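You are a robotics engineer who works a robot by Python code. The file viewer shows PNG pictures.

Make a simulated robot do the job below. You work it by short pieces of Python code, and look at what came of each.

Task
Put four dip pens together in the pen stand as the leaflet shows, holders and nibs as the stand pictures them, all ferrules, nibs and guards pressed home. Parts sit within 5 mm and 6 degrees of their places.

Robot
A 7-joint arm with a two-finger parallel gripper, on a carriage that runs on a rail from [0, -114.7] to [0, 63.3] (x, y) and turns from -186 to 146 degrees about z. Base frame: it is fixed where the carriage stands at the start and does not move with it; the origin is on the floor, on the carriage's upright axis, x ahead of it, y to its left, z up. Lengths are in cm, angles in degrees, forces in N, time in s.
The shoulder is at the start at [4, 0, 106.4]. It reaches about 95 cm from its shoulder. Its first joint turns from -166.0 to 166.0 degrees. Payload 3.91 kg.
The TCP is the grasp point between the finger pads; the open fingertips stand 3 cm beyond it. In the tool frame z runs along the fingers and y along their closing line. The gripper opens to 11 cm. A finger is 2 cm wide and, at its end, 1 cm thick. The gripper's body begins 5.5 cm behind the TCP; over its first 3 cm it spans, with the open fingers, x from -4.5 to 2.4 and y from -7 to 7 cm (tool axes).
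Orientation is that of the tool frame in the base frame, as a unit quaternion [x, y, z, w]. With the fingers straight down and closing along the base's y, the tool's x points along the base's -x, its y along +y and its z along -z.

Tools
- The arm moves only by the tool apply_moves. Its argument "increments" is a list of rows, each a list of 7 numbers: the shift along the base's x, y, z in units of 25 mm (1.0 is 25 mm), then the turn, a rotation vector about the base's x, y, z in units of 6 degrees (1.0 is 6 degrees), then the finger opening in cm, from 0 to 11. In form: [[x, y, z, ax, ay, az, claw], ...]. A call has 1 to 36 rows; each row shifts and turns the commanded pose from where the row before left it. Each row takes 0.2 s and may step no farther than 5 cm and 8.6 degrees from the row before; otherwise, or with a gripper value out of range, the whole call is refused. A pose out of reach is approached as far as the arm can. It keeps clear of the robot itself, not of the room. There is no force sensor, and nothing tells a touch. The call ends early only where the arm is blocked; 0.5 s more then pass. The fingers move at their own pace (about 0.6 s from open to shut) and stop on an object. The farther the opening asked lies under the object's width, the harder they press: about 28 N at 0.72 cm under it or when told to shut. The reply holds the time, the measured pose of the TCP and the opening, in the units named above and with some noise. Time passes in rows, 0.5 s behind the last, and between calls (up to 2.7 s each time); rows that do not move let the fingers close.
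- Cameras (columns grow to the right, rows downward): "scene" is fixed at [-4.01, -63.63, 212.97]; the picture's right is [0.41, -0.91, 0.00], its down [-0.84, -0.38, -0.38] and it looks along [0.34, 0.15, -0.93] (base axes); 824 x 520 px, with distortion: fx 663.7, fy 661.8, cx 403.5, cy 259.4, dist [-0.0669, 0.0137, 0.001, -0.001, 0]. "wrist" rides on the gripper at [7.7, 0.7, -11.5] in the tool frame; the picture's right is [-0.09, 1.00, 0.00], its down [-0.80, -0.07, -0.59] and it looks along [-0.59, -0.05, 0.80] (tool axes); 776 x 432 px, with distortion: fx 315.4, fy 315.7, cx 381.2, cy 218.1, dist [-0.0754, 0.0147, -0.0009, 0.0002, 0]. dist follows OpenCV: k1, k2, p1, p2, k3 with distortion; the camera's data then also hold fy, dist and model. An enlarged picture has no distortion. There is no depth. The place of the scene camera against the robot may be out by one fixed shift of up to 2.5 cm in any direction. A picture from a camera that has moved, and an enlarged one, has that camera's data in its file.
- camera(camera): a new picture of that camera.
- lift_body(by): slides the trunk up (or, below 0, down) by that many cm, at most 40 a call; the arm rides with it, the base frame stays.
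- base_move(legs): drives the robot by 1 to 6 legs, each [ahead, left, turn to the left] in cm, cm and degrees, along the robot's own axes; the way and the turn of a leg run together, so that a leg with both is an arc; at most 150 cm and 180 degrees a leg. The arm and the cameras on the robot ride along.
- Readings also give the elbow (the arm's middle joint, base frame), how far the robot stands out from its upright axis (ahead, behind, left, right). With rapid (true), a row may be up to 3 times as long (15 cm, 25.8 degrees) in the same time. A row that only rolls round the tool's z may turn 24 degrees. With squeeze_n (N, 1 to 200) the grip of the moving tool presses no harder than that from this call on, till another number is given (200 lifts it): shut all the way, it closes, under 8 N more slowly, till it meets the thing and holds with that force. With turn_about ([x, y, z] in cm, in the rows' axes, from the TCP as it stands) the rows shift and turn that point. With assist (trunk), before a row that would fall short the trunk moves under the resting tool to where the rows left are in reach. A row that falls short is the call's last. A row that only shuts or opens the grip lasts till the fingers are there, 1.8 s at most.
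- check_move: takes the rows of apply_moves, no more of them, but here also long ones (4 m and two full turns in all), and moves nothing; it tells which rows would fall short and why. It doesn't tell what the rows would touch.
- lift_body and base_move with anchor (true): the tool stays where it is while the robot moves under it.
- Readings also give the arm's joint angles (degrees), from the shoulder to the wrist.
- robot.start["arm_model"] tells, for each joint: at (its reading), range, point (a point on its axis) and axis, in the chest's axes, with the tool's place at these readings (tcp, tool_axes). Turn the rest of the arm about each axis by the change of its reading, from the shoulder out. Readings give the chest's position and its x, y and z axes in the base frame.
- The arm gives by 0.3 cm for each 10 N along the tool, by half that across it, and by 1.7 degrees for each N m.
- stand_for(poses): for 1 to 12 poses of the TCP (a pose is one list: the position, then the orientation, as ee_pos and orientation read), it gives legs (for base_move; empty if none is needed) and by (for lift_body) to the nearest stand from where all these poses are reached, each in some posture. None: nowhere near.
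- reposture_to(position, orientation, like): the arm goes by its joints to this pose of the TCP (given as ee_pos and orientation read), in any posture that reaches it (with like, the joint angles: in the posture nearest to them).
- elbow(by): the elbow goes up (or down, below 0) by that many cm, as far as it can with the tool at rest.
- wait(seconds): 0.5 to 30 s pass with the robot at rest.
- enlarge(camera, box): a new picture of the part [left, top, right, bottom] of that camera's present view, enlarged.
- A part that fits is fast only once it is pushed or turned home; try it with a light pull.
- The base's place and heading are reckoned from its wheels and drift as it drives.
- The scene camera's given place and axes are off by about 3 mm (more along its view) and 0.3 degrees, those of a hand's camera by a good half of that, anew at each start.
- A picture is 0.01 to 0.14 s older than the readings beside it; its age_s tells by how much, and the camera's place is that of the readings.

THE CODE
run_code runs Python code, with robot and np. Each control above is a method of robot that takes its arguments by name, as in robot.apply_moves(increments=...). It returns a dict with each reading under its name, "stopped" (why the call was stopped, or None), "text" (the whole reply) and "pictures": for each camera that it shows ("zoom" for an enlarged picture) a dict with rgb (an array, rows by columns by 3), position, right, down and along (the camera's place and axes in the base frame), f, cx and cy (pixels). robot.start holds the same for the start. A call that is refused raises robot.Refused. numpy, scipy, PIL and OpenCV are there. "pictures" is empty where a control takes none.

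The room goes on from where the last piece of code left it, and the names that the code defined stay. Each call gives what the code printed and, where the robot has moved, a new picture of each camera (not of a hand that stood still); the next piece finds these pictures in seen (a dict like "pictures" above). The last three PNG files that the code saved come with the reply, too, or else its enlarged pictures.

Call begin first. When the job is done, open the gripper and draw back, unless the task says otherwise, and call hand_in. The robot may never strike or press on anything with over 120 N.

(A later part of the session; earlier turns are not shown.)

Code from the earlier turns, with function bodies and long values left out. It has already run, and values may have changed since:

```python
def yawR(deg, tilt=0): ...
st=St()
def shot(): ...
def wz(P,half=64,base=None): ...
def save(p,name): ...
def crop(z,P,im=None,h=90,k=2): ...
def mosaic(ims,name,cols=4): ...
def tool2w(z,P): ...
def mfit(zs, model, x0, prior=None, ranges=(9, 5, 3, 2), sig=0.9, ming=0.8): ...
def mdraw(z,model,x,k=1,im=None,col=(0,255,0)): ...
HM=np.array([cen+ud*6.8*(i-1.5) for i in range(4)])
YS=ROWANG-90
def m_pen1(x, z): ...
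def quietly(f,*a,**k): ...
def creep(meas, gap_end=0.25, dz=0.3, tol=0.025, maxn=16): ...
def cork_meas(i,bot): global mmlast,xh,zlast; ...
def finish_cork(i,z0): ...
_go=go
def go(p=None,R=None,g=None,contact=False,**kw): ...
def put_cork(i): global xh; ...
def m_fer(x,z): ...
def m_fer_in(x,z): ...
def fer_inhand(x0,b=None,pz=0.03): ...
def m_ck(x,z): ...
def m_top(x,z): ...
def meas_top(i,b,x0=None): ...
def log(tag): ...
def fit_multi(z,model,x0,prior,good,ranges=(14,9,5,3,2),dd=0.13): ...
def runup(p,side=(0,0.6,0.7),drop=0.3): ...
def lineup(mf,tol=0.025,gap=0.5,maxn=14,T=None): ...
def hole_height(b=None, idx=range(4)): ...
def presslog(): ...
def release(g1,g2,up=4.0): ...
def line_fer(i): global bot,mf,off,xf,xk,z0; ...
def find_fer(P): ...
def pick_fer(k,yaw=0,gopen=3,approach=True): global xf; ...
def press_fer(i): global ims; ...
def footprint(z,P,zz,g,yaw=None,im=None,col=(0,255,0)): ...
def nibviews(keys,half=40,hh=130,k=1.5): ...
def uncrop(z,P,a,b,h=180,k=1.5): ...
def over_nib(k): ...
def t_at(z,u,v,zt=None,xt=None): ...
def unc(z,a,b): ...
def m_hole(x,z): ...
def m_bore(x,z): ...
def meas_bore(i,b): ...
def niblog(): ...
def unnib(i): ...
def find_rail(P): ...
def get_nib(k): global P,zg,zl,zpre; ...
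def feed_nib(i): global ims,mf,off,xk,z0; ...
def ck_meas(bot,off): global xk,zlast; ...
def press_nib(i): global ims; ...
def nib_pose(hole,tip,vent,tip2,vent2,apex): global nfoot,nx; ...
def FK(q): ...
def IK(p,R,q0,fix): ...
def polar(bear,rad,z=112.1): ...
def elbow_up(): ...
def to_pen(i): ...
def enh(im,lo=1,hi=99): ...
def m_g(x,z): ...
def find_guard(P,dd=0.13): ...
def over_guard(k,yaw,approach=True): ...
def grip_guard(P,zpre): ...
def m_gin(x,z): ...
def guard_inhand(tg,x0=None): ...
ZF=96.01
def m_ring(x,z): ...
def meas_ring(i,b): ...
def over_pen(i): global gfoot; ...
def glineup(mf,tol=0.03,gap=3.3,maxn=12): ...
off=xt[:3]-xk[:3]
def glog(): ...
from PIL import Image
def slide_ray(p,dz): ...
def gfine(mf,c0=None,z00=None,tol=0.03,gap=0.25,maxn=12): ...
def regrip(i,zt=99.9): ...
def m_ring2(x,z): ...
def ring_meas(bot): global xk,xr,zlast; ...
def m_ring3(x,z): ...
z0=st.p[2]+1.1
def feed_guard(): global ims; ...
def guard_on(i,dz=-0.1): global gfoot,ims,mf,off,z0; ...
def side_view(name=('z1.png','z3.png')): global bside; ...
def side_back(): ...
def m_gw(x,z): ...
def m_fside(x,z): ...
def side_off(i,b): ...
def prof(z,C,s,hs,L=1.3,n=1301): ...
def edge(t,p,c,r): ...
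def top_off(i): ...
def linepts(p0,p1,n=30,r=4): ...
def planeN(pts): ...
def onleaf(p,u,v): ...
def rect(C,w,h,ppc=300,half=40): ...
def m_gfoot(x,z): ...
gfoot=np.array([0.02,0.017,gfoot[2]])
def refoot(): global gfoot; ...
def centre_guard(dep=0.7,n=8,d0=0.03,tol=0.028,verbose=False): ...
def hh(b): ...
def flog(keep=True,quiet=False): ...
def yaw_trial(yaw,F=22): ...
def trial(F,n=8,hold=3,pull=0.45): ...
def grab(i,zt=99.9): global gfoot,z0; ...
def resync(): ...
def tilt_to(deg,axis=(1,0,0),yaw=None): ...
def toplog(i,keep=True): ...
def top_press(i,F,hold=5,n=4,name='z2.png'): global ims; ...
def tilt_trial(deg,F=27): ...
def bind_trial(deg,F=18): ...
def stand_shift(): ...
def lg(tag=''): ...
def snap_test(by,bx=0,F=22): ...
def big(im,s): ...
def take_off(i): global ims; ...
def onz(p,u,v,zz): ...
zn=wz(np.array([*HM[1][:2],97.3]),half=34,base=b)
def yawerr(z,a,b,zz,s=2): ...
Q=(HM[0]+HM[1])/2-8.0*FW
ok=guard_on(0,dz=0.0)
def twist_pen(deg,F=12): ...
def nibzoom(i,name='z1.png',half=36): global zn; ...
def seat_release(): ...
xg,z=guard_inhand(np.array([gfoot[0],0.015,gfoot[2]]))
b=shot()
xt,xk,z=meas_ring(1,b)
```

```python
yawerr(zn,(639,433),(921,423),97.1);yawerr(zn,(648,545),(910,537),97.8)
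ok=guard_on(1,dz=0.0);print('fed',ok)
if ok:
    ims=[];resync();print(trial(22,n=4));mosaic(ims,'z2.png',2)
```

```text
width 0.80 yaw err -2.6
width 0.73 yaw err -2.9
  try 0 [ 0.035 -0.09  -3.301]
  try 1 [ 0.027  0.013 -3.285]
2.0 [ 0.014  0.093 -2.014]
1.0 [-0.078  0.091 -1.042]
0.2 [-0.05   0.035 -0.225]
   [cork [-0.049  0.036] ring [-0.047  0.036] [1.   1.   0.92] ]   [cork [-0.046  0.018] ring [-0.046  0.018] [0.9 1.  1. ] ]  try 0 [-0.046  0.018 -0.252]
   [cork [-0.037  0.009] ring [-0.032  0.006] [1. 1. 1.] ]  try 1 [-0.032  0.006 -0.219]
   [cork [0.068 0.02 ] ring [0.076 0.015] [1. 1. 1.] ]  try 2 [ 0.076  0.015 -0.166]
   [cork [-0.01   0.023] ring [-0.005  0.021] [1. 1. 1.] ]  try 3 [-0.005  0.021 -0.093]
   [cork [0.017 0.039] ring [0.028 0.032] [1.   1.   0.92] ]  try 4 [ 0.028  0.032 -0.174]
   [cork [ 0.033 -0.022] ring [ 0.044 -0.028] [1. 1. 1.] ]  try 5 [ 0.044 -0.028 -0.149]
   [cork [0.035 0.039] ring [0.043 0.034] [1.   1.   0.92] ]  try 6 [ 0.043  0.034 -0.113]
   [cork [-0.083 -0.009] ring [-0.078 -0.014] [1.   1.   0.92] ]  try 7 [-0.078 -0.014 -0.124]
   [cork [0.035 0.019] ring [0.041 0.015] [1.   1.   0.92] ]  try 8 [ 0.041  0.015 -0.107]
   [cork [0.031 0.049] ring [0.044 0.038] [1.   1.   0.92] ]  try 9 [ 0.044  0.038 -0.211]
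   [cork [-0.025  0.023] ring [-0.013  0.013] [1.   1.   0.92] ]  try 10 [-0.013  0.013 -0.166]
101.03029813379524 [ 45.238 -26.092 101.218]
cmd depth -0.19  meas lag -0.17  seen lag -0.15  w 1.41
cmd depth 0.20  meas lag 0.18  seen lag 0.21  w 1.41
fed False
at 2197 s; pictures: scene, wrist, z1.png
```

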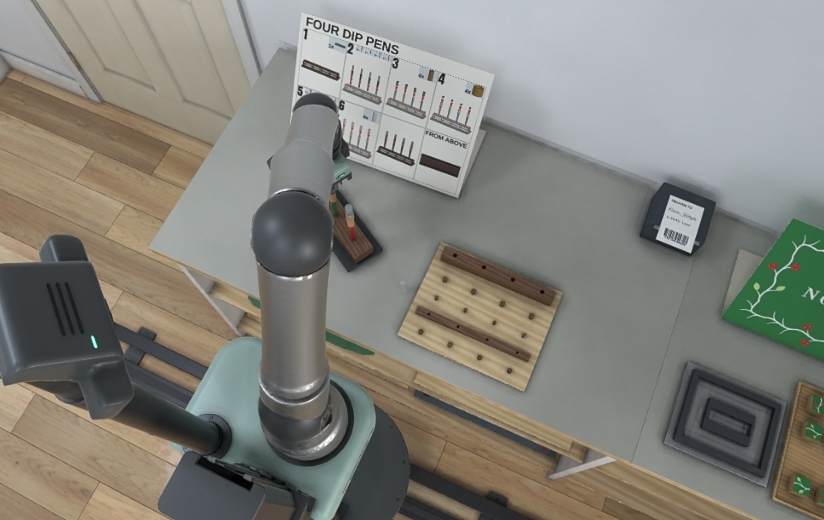

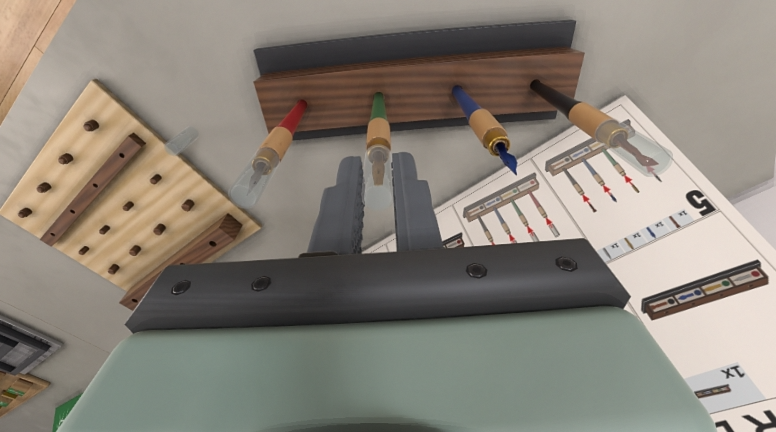

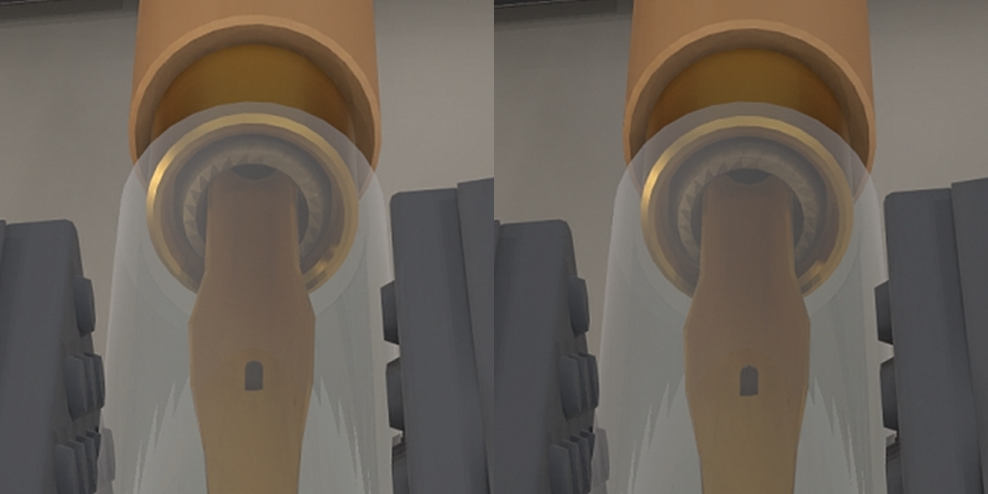

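```python
_go(st.p+[0,0,0.9],step=0.15,hold=1,quiet=True)
for k in range(4): go(hold=1,quiet=True)
b=shot();z=wz(tool2w(b,[0,0,3.2]),half=66,base=b)
x,q=mfit(z,m_gfoot,[gfoot[0],0.017,gfoot[2],0.762],prior=np.array([1,1,.001,.005]),ranges=(4,3,2),sig=1.1,ming=0.3);print(x,q,gfoot)
gfoot=gfoot+np.array([-0.015,0,0])
mf=ring_meas(gfoot)
z0=gfine(mf,tol=0.02,gap=0.3,maxn=20);print(z0,st.p)
ok=feed_guard();print(ok)
```

```text
[-0.062  0.025  4.949  0.765] [[1.0, 0.9]] [-0.055  0.017  4.949]
   [cork [0.04  0.072] ring [0.058 0.056] [1.   1.   0.92] ]   [cork [-0.109 -0.028] ring [-0.093 -0.043] [1.   1.   0.92] ]  try 0 [-0.093 -0.043 -0.275]
   [cork [-0.031  0.069] ring [-0.014  0.054] [1.   1.   0.92] ]  try 1 [-0.014  0.054 -0.275]
   [cork [-0.051  0.069] ring [-0.036  0.056] [0.9 1.  1. ] ]  try 2 [-0.036  0.056 -0.262]
   [cork [-0.022  0.12 ] ring [-0.012  0.113] [0.95 1.   1.  ] ]  try 3 [-0.012  0.113 -0.178]
   [cork [-0.06   0.071] ring [-0.05   0.062] [0.95 1.   0.92] ]  try 4 [-0.05   0.062 -0.217]
   [cork [ 0.004 -0.032] ring [ 0.024 -0.049] [1.   1.   0.92] ]  try 5 [ 0.024 -0.049 -0.262]
   [cork [ 0.002 -0.031] ring [ 0.029 -0.053] [1.   0.83 0.42] ]  try 6 [ 0.029 -0.053 -0.33 ]
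   [cork [-0.003 -0.009] ring [ 0.021 -0.029] [1.   0.92 0.42] ]  try 7 [ 0.021 -0.029 -0.273]
   [cork [0.014 0.092] ring [0.035 0.088] [0.5  0.17 0.83] ]  try 8 [ 0.014  0.092 -0.279]
   [cork [0.026 0.099] ring [0.047 0.098] [0.55 0.25 0.75] ]  try 9 [ 0.026  0.099 -0.261]
   [cork [-0.019  0.027] ring [0.003 0.012] [1.   0.83 1.  ] ]  try 10 [ 0.003  0.012 -0.211]
101.10913013719465 [ 45.259 -25.985 101.392]
cmd depth -0.28  meas lag -0.40  seen lag -0.36  w 1.41
cmd depth 0.20  meas lag 0.03  seen lag 0.10  w 1.41
False
at 2231 s; pictures: scene, wrist, z1.png
```

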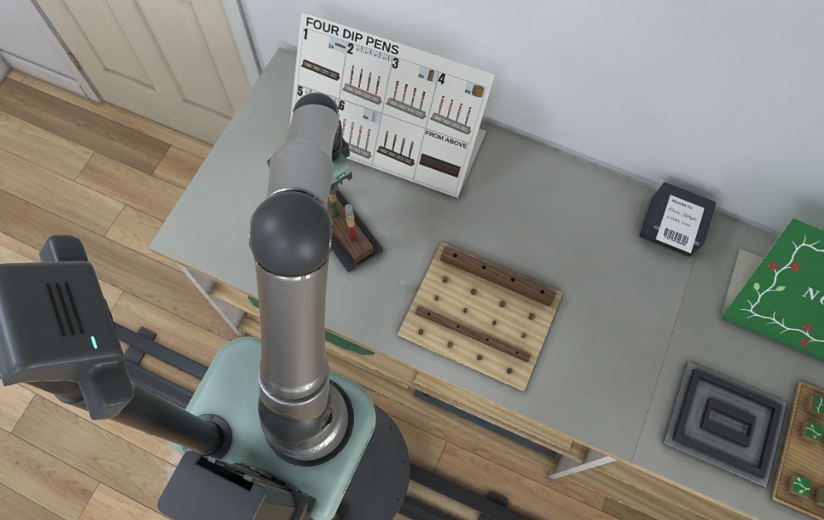

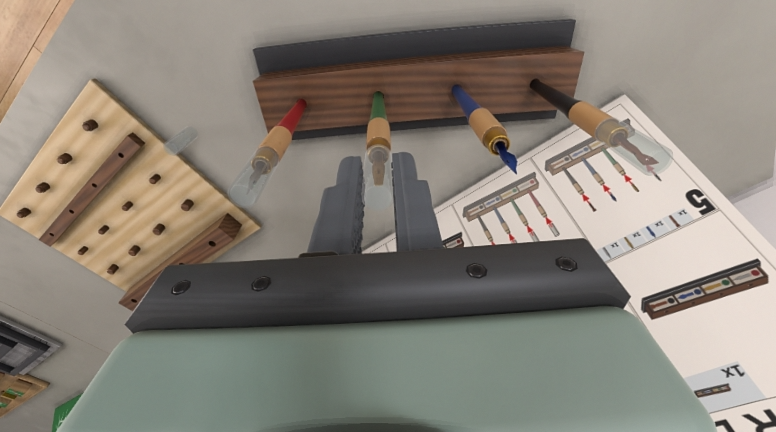

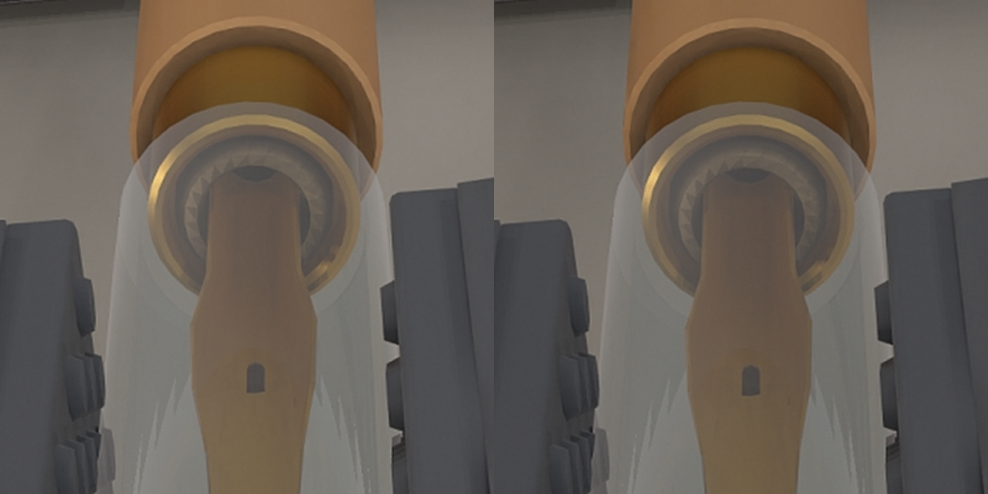

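```python
_go(st.p+[0,0,1.0],step=0.15,hold=1,quiet=True)
def seen_h(n=1):
    H=[]
    for k in range(n):
        b=shot();h=hole_height(b);H.append(h)
    return float(np.nanmean(H)),b
def zsync():
    h,b=seen_h(2)
    if np.isfinite(h): st.p=np.array([st.p[0],st.p[1],h-0.02])
    return h
def mouth(x0=None):
    h,b=seen_h(2);z=wz(tool2w(b,[0,0,4.6]),half=50,base=b);best=None
    for dx in (0,0.06,-0.06,0.13,-0.13):
        for dy in (0,0.06,-0.06):
            x,q=mfit(z,m_ring3,[gfoot[0]+dx,gfoot[1]+dy,h-ZF],prior=np.array([1,1,.001]),ranges=(5,3,2))
            if best is None or sum(q[0])>best[0]: best=(sum(q[0]),x)
            if best[0]>2.7: break
        if best[0]>2.7: break
    e=best[1][:2]-gfoot[:2]+[0.014,0]
    print('   h %.2f lag %.2f gap %.2f ex %.3f ey %.3f q %.1f'%(h,h-st.p[2],h-gfoot[2]-96.09,e[0],e[1],best[0]))
    return h,e,best[0]
def mouth_line(gap=0.25,tol=0.017,n=14):
    global z0
    z0=ZF+gfoot[2];Tx=st.R.apply([1,0,0]);Ty=st.R.apply([0,1,0])
    for k in range(n):
        h,e,q=mouth()
        st.p=np.array([st.p[0],st.p[1],h-0.02])
        if q>2.4 and np.hypot(*e)<tol and h-gfoot[2]-96.09<gap+0.15: return True
        d=(0.8 if np.hypot(*e)>0.05 else 0.6)*(e[0]*Tx+e[1]*Ty) if q>2.0 else np.zeros(3)
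        p=np.array([st.p[0]+d[0],st.p[1]+d[1],96.09+gfoot[2]+gap])
        _go(p+[0,0,0.35],step=0.2,quiet=True);_go(p,step=0.12,hold=1,quiet=True)
    return False
gfoot=np.array([-0.058,0.02,4.949]);print(zsync(),st.p)
ok=mouth_line();print(ok)
if ok: print(feed_guard())
```

```text
101.4820758165564 [ 45.259 -25.985 101.462]
   h 101.45 lag -0.01 gap 0.41 ex 0.123 ey 0.070 q 2.9
   h 101.30 lag 0.01 gap 0.26 ex -0.059 ey 0.030 q 2.9
   h 101.37 lag 0.08 gap 0.33 ex 0.014 ey -0.033 q 3.0
   h 101.33 lag 0.04 gap 0.29 ex 0.048 ey -0.023 q 2.9
   h 101.29 lag -0.00 gap 0.25 ex 0.013 ey 0.022 q 2.8
   h 101.30 lag 0.01 gap 0.26 ex -0.032 ey -0.002 q 3.0
   h 101.30 lag 0.01 gap 0.26 ex -0.046 ey 0.002 q 3.0
   h 101.25 lag -0.04 gap 0.21 ex 0.027 ey 0.007 q 2.9
   h 101.29 lag -0.00 gap 0.25 ex 0.012 ey 0.073 q 2.8
   h 101.38 lag 0.09 gap 0.34 ex -0.004 ey -0.075 q 2.9
   h 101.25 lag -0.04 gap 0.21 ex 0.045 ey 0.036 q 2.9
   h 101.39 lag 0.10 gap 0.35 ex 0.021 ey -0.004 q 3.0
   h 101.25 lag -0.04 gap 0.21 ex -0.087 ey 0.005 q 3.0
   h 101.29 lag -0.00 gap 0.25 ex 0.037 ey 0.010 q 2.9
False
at 2256 s; pictures: scene, wrist, 6762_zoom.png, 6763_zoom.png, 6764_zoom.png
```

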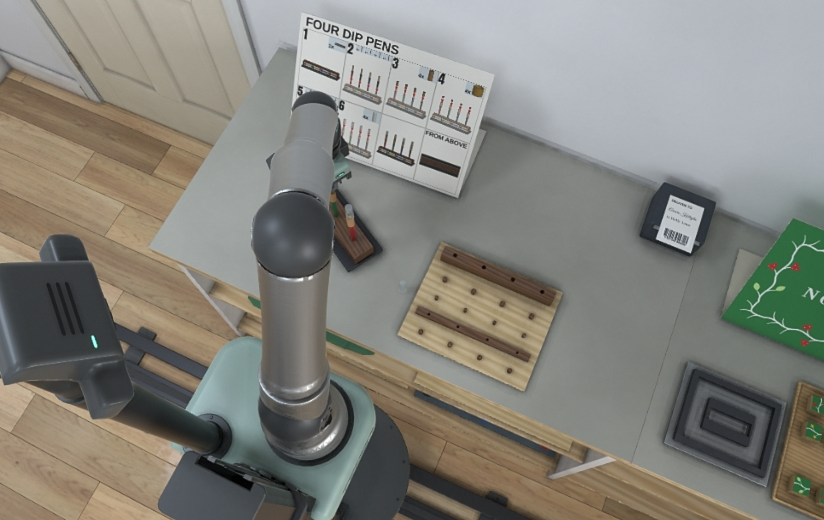

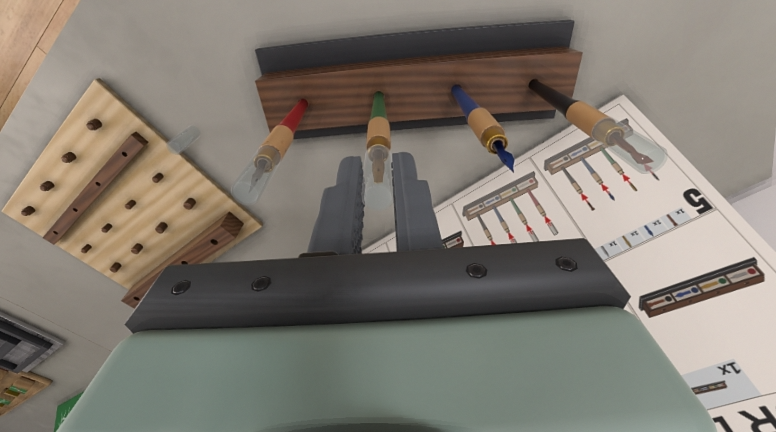

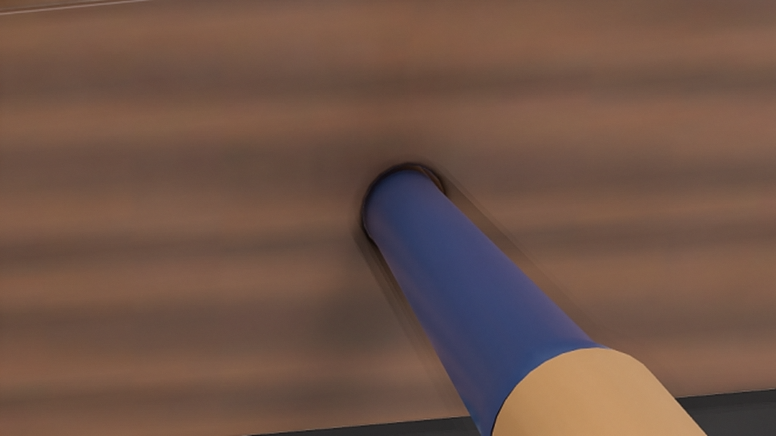

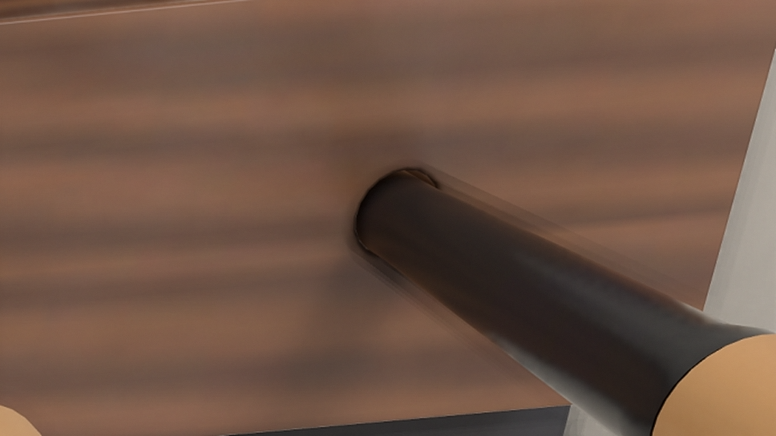

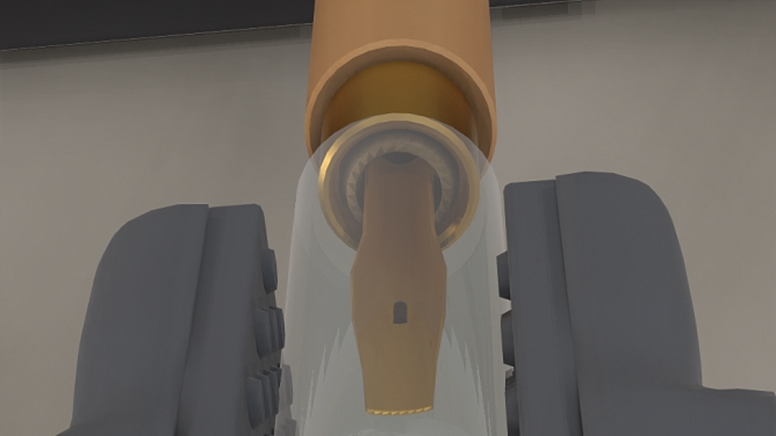

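```python
def mouth_in(gap=0.18,tol=0.028,n=24):
    global z0
    z0=ZF+gfoot[2];Tx=st.R.apply([1,0,0]);Ty=st.R.apply([0,1,0]);zt=96.09+gfoot[2]
    for k in range(n):
        h,e,q=mouth()
        st.p=np.array([st.p[0],st.p[1],h-0.02])
        if q>2.4 and np.hypot(*e)<tol and h-zt<gap+0.15:
            _go([st.p[0],st.p[1],zt-0.22],step=0.12,hold=1,quiet=True);h,e,q=mouth()
            if h<zt-0.11: return True
            print('   on the edge')
        d=(0.75 if np.hypot(*e)>0.07 else 0.45)*(e[0]*Tx+e[1]*Ty) if q>2.0 else np.zeros(3)
        p=np.array([st.p[0]+d[0],st.p[1]+d[1],zt+gap])
        _go(p+[0,0,0.35],step=0.2,quiet=True);_go(p,step=0.12,hold=1,quiet=True)
    return False
ok=mouth_in();print(ok)
if ok:
    ims=[];resync();print(trial(22,n=4));mosaic(ims,'z2.png',2)
```

```text
h 101.34 lag 0.05 gap 0.30 ex 0.019 ey 0.006 q 2.8
   h 101.02 lag 0.20 gap -0.02 ex -0.014 ey -0.044 q 3.0
   on the edge
   h 101.25 lag 0.03 gap 0.21 ex 0.012 ey -0.021 q 3.0
   h 100.81 lag -0.01 gap -0.23 ex 0.042 ey -0.004 q 3.0
True
lag -0.02 before x 0.014 y 0.024 q 3.0 | pulled dep 0.56 app 0.53 q 2.9 
False
at 2266 s; pictures: scene, wrist, z2.png
```

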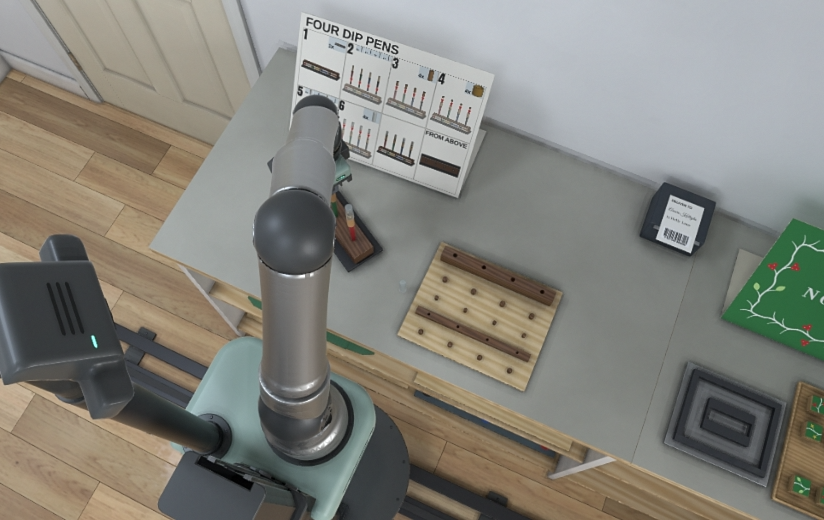

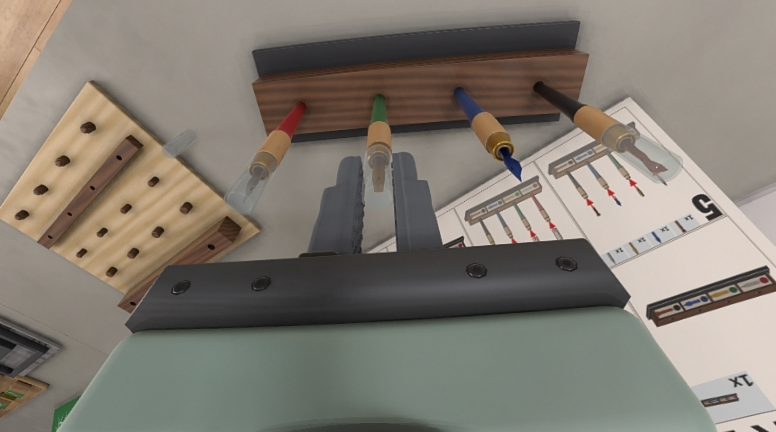

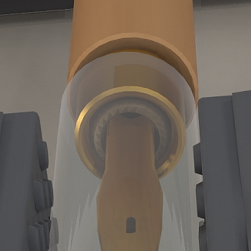

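```python
nibzoom(1,'z3.png',38);zn1=zn
seat_release()
take_off(3)
nibzoom(3,'z1.png',34)
go([st.p[0],st.p[1],108],quiet=True)
go([Q[0],Q[1],108],yawR(YS),quiet=True);elbow_up();go(hold=1)
xg,z=guard_inhand(np.array([gfoot[0],0.015,gfoot[2]]))
over_pen(2);b=shot();xt,xk,z=meas_ring(2,b)
```

```text
cmd 1.120 dep 1.035 lag 0.085 app 1.054 a-d 0.019 y 0.036 q 3.0
   elbow [-13.5, 28.3, 22.5, 85.1, -11.1, 68.8, 68.2] [24.15, -35.23, 138.06]
[ 52.178 -14.368  95.   ] [0.97, 1.0, 0.21] [ 0.066  0.115 -0.   ]
[ 52.201 -14.318  95.   ] [0.97, 1.0, 0.29] [ 0.061 -0.053  1.96 ]
t 2284.2 pos [52.31, -14.33, 100.02] err [ 0.07 -0.04  0.1 ] aerr [0.02 0.07 0.19] w 1.35 stop None
gfoot [0.153 0.007 4.962 0.758] [[1.0, 1.0]]
cmd 0.60  seen depth 0.57 lag 0.03 | ring: app.depth 0.70 (diff 0.13) y -0.050 q 3.0
[0.153 0.007 4.962] [ 52.218 -14.313 105.172] 1.36
   elbow [-4.6, 0.7, 22.8, 121.0, -0.2, 58.4, 57.6] [7.69, -39.82, 144.42]
t 2295.1 pos [36.78, -24.84, 108.05] err [0.1  0.15 0.05] aerr [0.03 0.1  0.21] w 1.36 stop None
 guard in hand [ 0.153  0.013  4.962 -0.     0.     0.759  0.645  4.292] [[0.69, 1.0, 0.95, 1.0]]
   elbow [-6.5, 20.1, 24.0, 97.7, -8.9, 64.1, 63.2] [20.07, -38.34, 140.8]
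t 2298.7 pos [48.9, -20.35, 106.2] err [ 0.04 -0.02  0.03] aerr [0.03 0.1  0.2 ] w 1.36 stop None
 ring [ 48.717 -20.248  96.01 ] [[0.88, 1.0, 1.0, 1.0, 1.0]] cork [ 48.704 -20.19   95.   ] [1.0, 1.0, 1.0] off [ 0.013 -0.058  1.01 ]
at 2299 s; pictures: scene, wrist, z3.png, z1.png, z2.png
```

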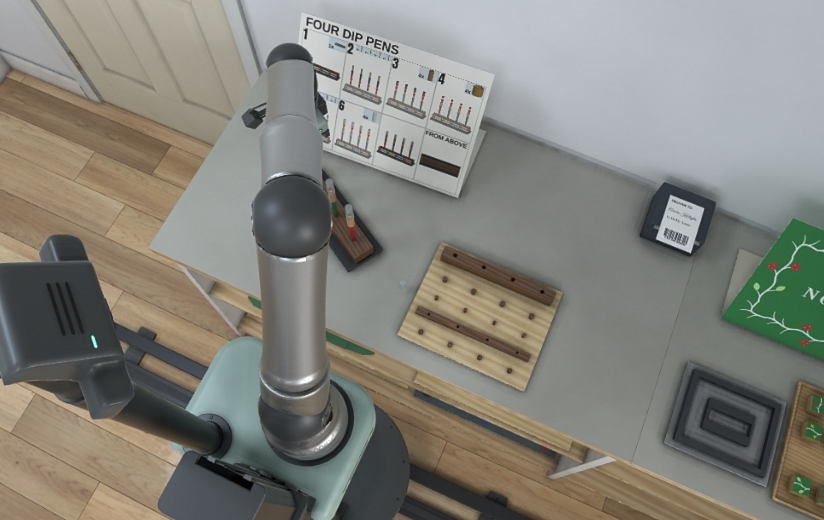

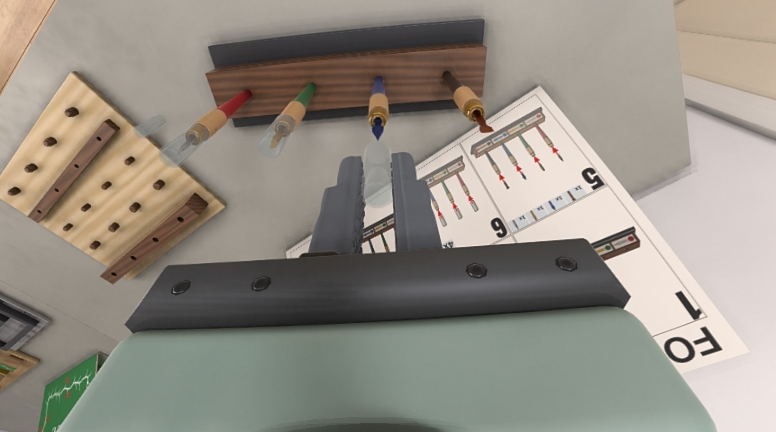

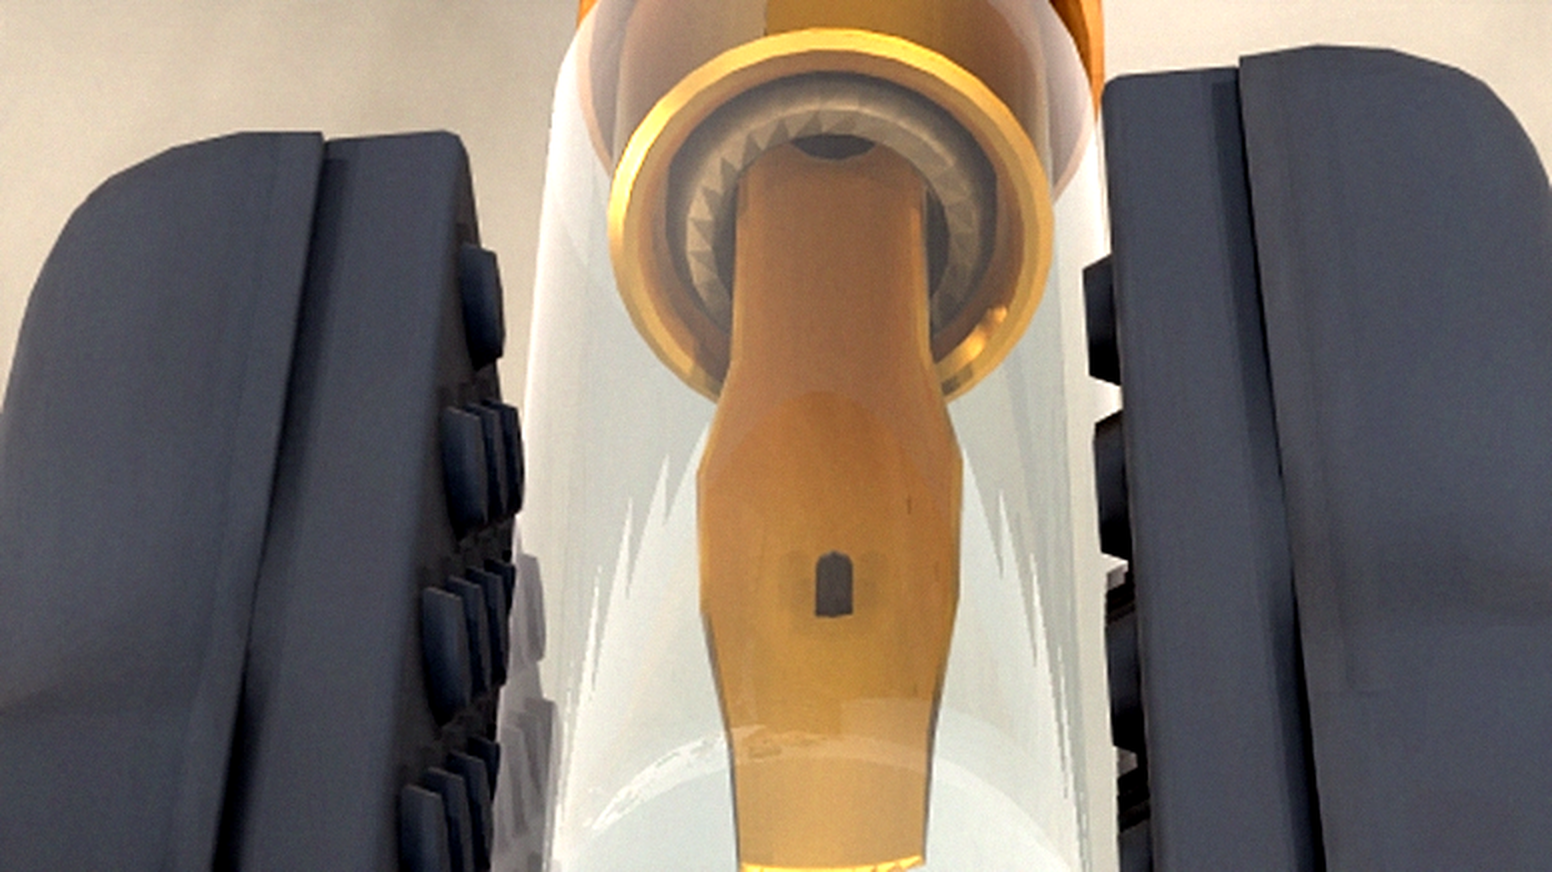

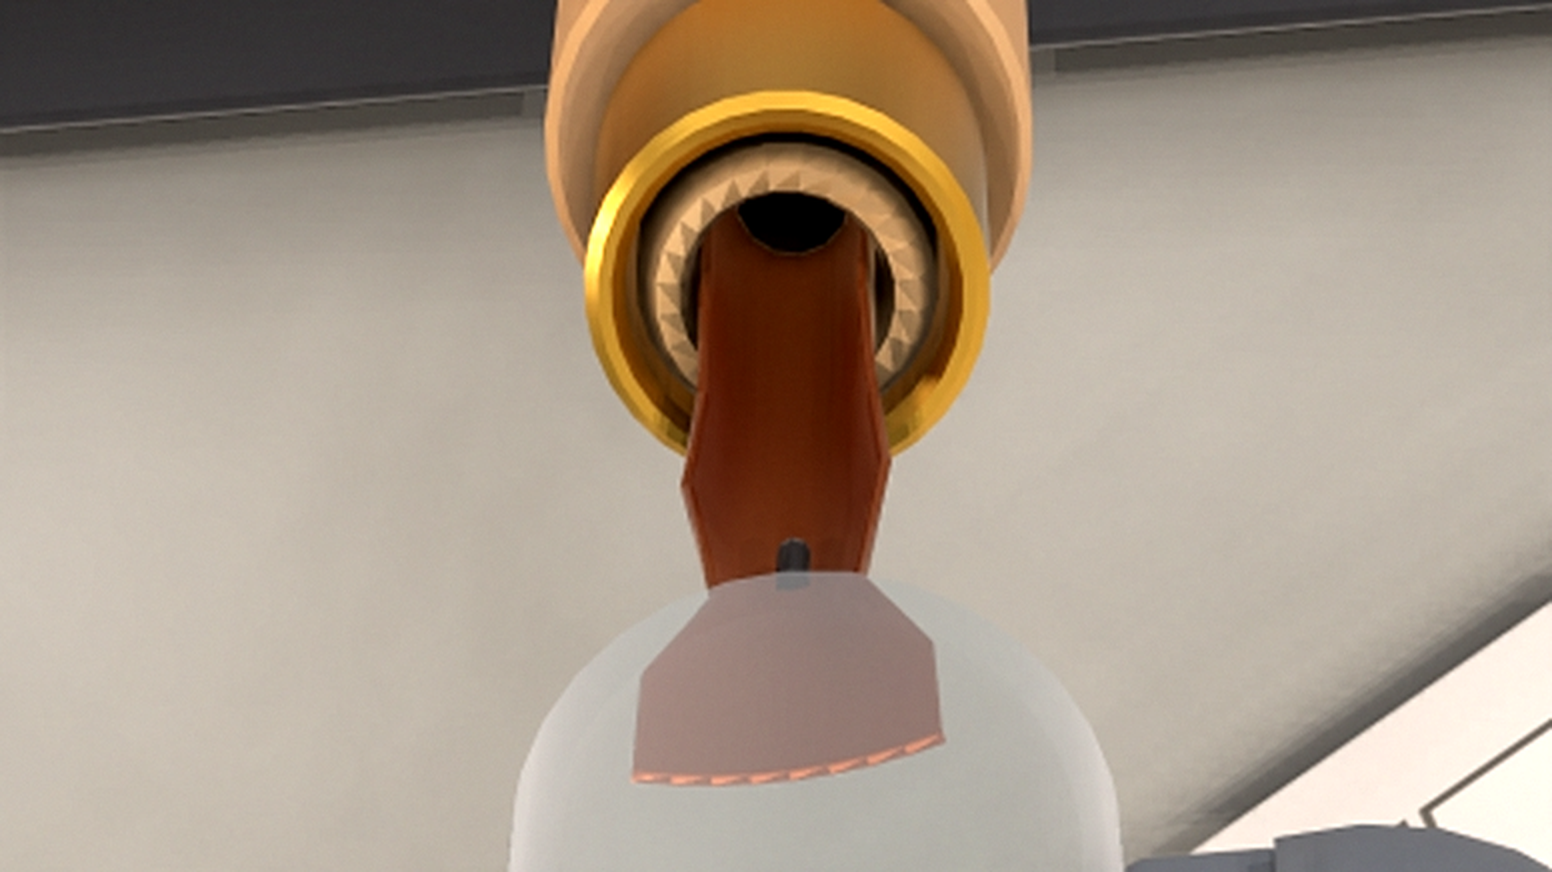

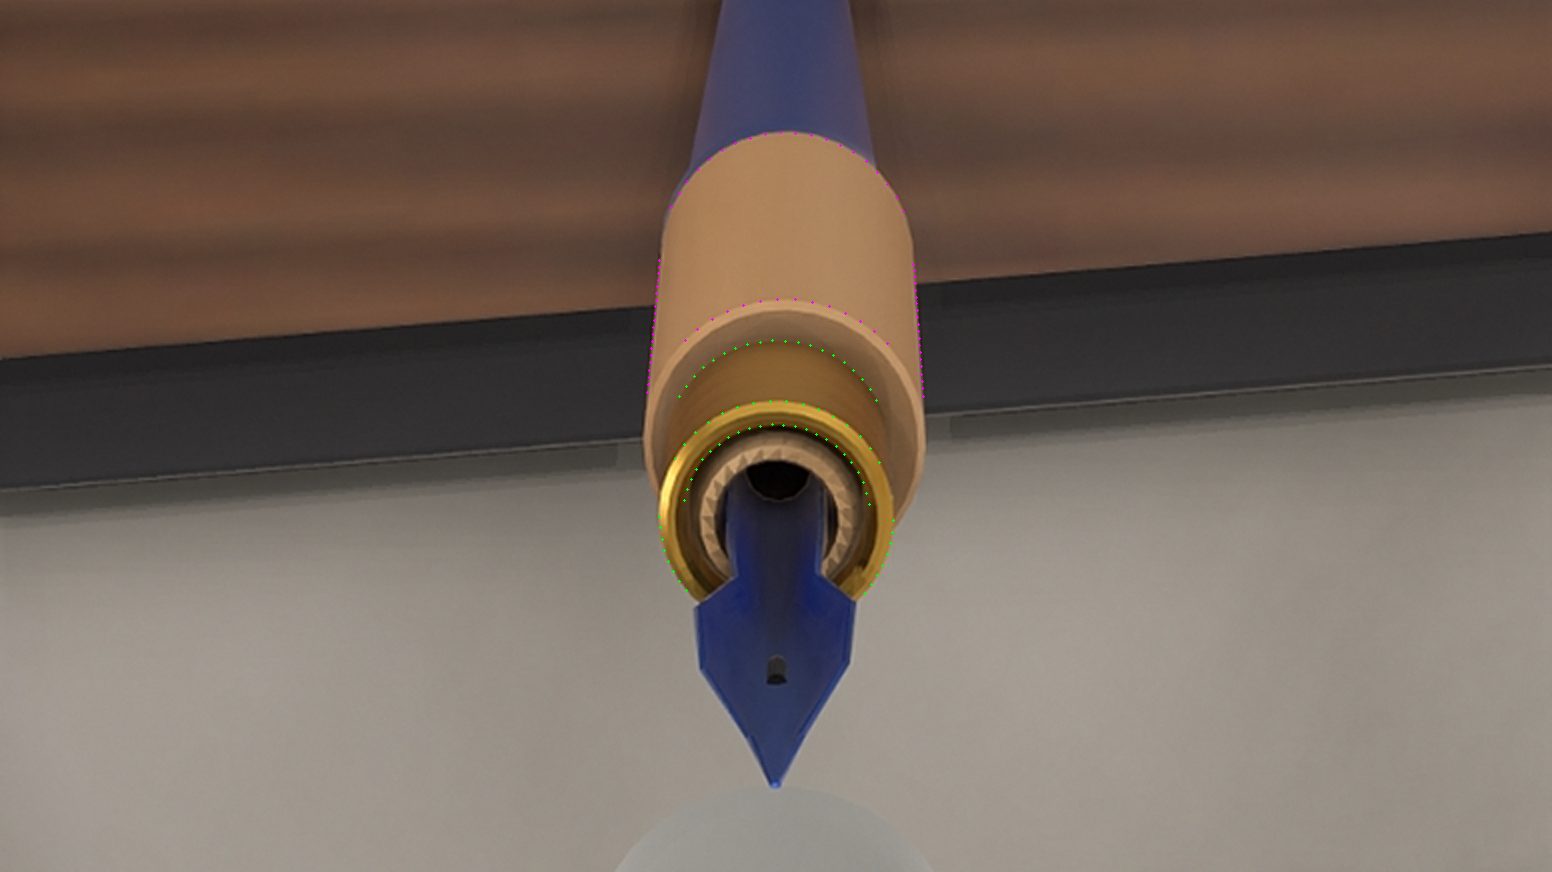

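```python
print('green',end=' ');yawerr(zn1,(697,473),(963,461),97.2)
print('black',end=' ');yawerr(zn,(633,781),(943,741),98.9)
def guard_on2(i):
    global gfoot,off,mf,z0,ims
    gfoot=xg[:3].copy();off=xt[:3]-xk[:3];mf=ck_meas(gfoot,off)
    zsync()
    z0=glineup(mf,tol=0.07)
    zsync();z0=ZF+gfoot[2]
    for gap in (2.0,1.0,0.45):
        _go([st.p[0],st.p[1],z0+gap],step=0.15,hold=1,quiet=True)
        d=mf();print(gap,d.round(3));assert np.hypot(*d[:2])<0.17
    return mouth_in()
ok=guard_on2(2);print(ok)
if ok:
    ims=[];resync();print(trial(22,n=4));mosaic(ims,'z2.png',2)
```

```text
green width 0.69 yaw err -2.2
black width 0.83 yaw err 3.1
  try 0 [ 0.003  0.022 -3.276]
2.0 [ 0.013  0.032 -2.037]
1.0 [-0.06   0.003 -1.048]
0.45 [-0.057  0.008 -0.465]
   h 101.52 lag 0.10 gap 0.47 ex 0.031 ey -0.021 q 2.9
   h 101.25 lag 0.02 gap 0.20 ex -0.025 ey 0.068 q 2.9
   h 101.26 lag 0.03 gap 0.21 ex 0.032 ey -0.007 q 3.0
   h 101.25 lag 0.02 gap 0.20 ex 0.034 ey -0.009 q 3.0
   h 101.20 lag -0.03 gap 0.15 ex -0.021 ey -0.000 q 3.0
   h 100.86 lag 0.03 gap -0.19 ex -0.027 ey 0.000 q 3.0
True
lag -0.03 before x 0.011 y 0.021 q 3.0 | pulled dep 0.57 app 1.03 q 3.0 HELD
True
at 2323 s; pictures: scene, wrist, z2.png
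```

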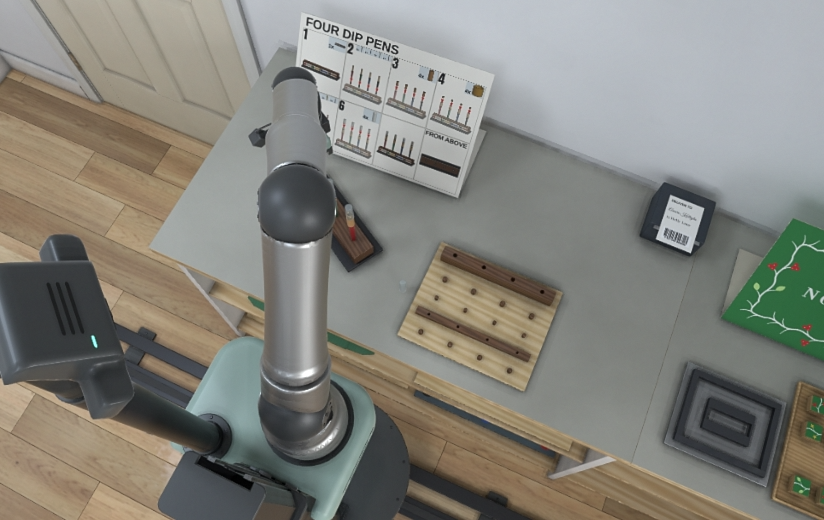

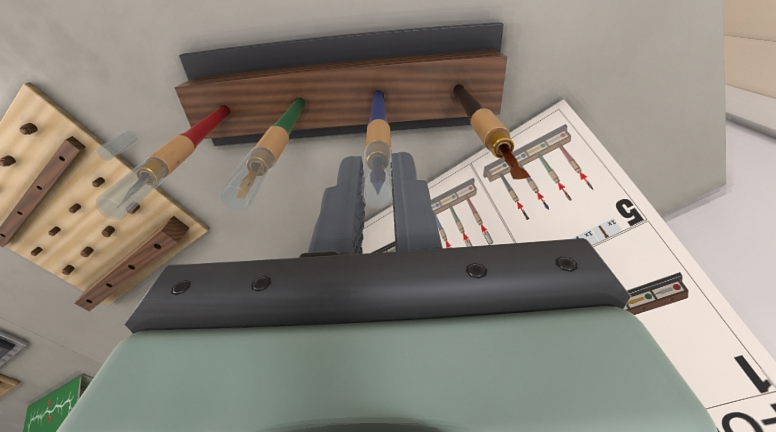

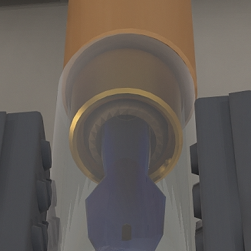

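```python
def held_finish(i,dyaw):
    global ims
    ims=[]
    _go([st.p[0],st.p[1],z0-0.25],step=0.12,hold=2,quiet=True)
    b=shot();h=hole_height(b);z=wz(tool2w(b,[0,0,4.6]),half=50,base=b)
    x,q=mfit(z,m_ring3,[gfoot[0],gfoot[1],gfoot[2]-1.0],prior=np.array([.001,1,1]),ranges=(5,3,2))
    print('hand up by %.2f, ring depth in guard %.2f y %.3f'%(1.0-(z0-h),gfoot[2]-x[2],x[1]-gfoot[1]),q)
    ims.append(crop(z,tool2w(b,[0,0,4.6]),None,190,1.3))
    if dyaw: _go(R=yawR(YS+dyaw),astep=1.0,hold=1,quiet=True)
    zsync()
    _go([st.p[0],st.p[1],z0-1.08],step=0.1,hold=2,quiet=True);r=flog(True);print(r)
    mosaic(ims,'z1.png',2)
    go(g=1.9,hold=3,quiet=True,contact=True,squeeze_n=12);go(g=3.4,hold=1,quiet=True)
    go(st.p+[0,0,4.5],step=1.0,hold=2,quiet=True);go(R=yawR(YS),hold=1,quiet=True)
    nibzoom(i,'z3.png',34)
held_finish(2,2.7)
```

```text
hand up by 0.60, ring depth in guard 1.03 y 0.010 [[1.0, 1.0, 1.0]]
cmd 1.08  seen depth 0.98 lag 0.10 | ring: app.depth 1.03 (diff 0.05) y 0.009 q 2.9
{'lag': np.float64(0.09802017244392403), 'dep': np.float64(0.9819798275560743), 'app': np.float64(1.031495013152211), 'y': np.float64(0.009403712574593784), 'q': 2.92}
Traceback (most recent call last):
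  File "code198", line 16, in <module>
    held_finish(2,2.7)
    ~~~~~~~~~~~^^^^^^^
  File "code198", line 12, in held_finish
    mosaic(ims,'z1.png',2)
    ~~~~~~^^^^^^^^^^^^^^^^
  File "code16", line 38, in mosaic
    Image.fromarray(np.vstack([np.hstack(ims[i:i+cols]) for i in range(0,len(ims),cols)])).save(name)
                               ~~~~~~~~~^^^^^^^^^^^^^^^
ValueError: all the input array dimensions except for the concatenation axis must match exactly, but along dimension 0, the array at index 0 has size 494 and the array at index 1 has size 251
at 2326 s; pictures: scene, wrist, 7100_zoom.png, 7101_zoom.png, 7102_zoom.png
```

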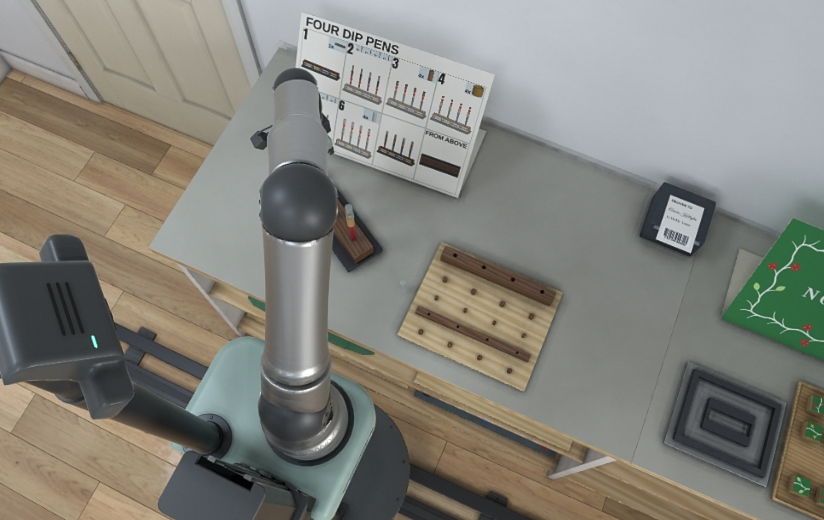

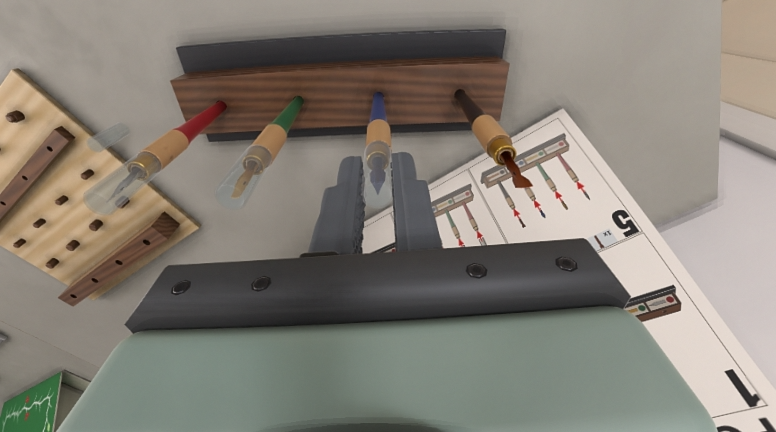

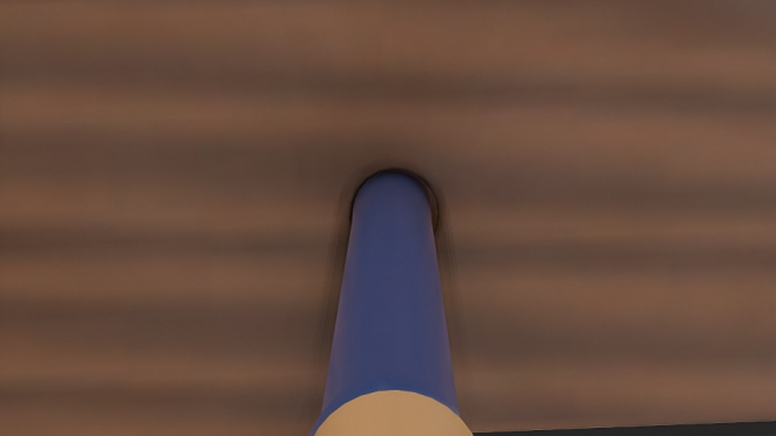

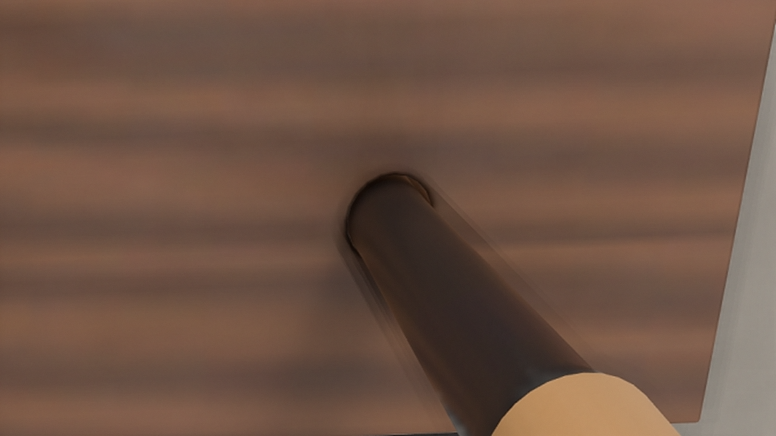

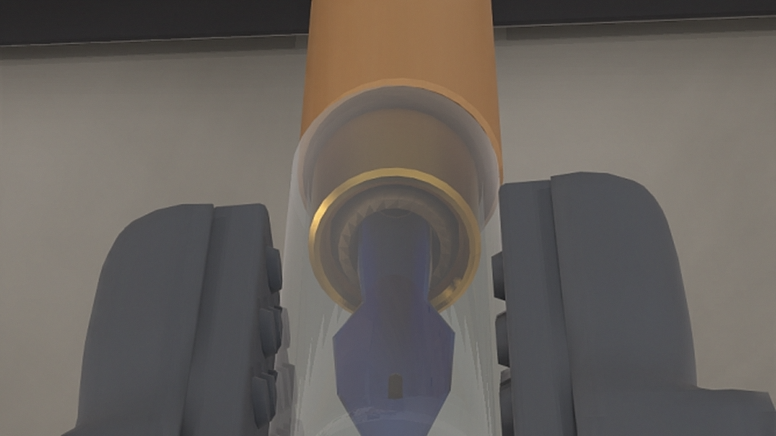

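```python
def let_go(i,name='z3.png'):
    go(g=1.9,hold=3,quiet=True,contact=True,squeeze_n=12);go(g=3.4,hold=1,quiet=True)
    go(st.p+[0,0,4.5],step=1.0,hold=2,quiet=True);go(R=yawR(YS),hold=1,quiet=True)
    nibzoom(i,name,34)
def held_finish(i,dyaw):
    global ims
    ims=[]
    _go([st.p[0],st.p[1],z0-0.25],step=0.12,hold=2,quiet=True)
    b=shot();h=hole_height(b);z=wz(tool2w(b,[0,0,4.6]),half=50,base=b)
    x,q=mfit(z,m_ring3,[gfoot[0],gfoot[1],gfoot[2]-1.0],prior=np.array([.001,1,1]),ranges=(5,3,2))
    print('hand up by %.2f, ring depth in guard %.2f y %.3f'%(1.0-(z0-h),gfoot[2]-x[2],x[1]-gfoot[1]),q)
    if dyaw: _go(R=yawR(YS+dyaw),astep=1.0,hold=1,quiet=True)
    zsync()
    _go([st.p[0],st.p[1],z0-1.08],step=0.1,hold=2,quiet=True);r=flog(False)
    let_go(i)
def move_guard(a,c):
    global xg,xt,xk
    take_off(a)
    go([st.p[0],st.p[1],108],quiet=True)
    go([Q[0],Q[1],108],yawR(YS),quiet=True);elbow_up();go(hold=1)
    xg,z=guard_inhand(np.array([gfoot[0],0.015,gfoot[2]]));save(enh(mdraw(z,m_gin,xg,2)),'z1.png')
    over_pen(c);b=shot();xt,xk,z=meas_ring(c,b)
let_go(2);zn2=zn
move_guard(0,3)
```

```text
elbow [3.3, 4.1, 18.4, 117.4, -1.5, 58.7, 46.1] [10.49, -40.85, 143.95]
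[ 41.869 -31.853  95.   ] [1.0, 0.95, 0.86] [0.016 0.096 0.   ]
[ 41.973 -31.914  95.   ] [1.0, 1.0, 0.79] [-0.082  0.036  1.87 ]
t 2341.1 pos [41.89, -31.92, 99.87] err [ 0.01 -0.03 -0.02] aerr [-0.    0.    0.05] w 1.39 stop None
gfoot [-0.143  0.011  4.899  0.756] [[1.0, 1.0]]
cmd 0.57  seen depth 0.60 lag -0.03 | ring: app.depth 0.58 (diff -0.02) y -0.022 q 3.0
[-0.143  0.011  4.899] [ 41.856 -31.892 105.109] 1.36
   elbow [-4.1, 0.5, 23.2, 121.4, -0.2, 58.2, 57.7] [7.64, -40.01, 144.17]
t 2351.6 pos [36.61, -24.95, 107.98] err [-0.05  0.04 -0.02] aerr [0.   0.   0.08] w 1.36 stop None
 guard in hand [-0.144  0.015  4.899  0.001  0.001  0.756  0.653  4.162] [[0.94, 1.0, 0.3, 0.96]]
   elbow [-24.2, 26.9, 7.7, 85.5, -3.7, 67.9, 62.7] [22.29, -33.12, 138.68]
t 2356.2 pos [52.05, -14.36, 106.16] err [ 0.02 -0.05  0.05] aerr [0.03 0.11 0.07] w 1.36 stop None
 ring [ 52.161 -14.388  96.01 ] [[0.5, 1.0, 1.0, 0.95, 1.0]] cork [ 52.099 -14.349  95.   ] [1.0, 1.0, 1.0] off [ 0.062 -0.038  1.01 ]
at 2356 s; pictures: scene, wrist, z3.png, z1.png, z2.png
```

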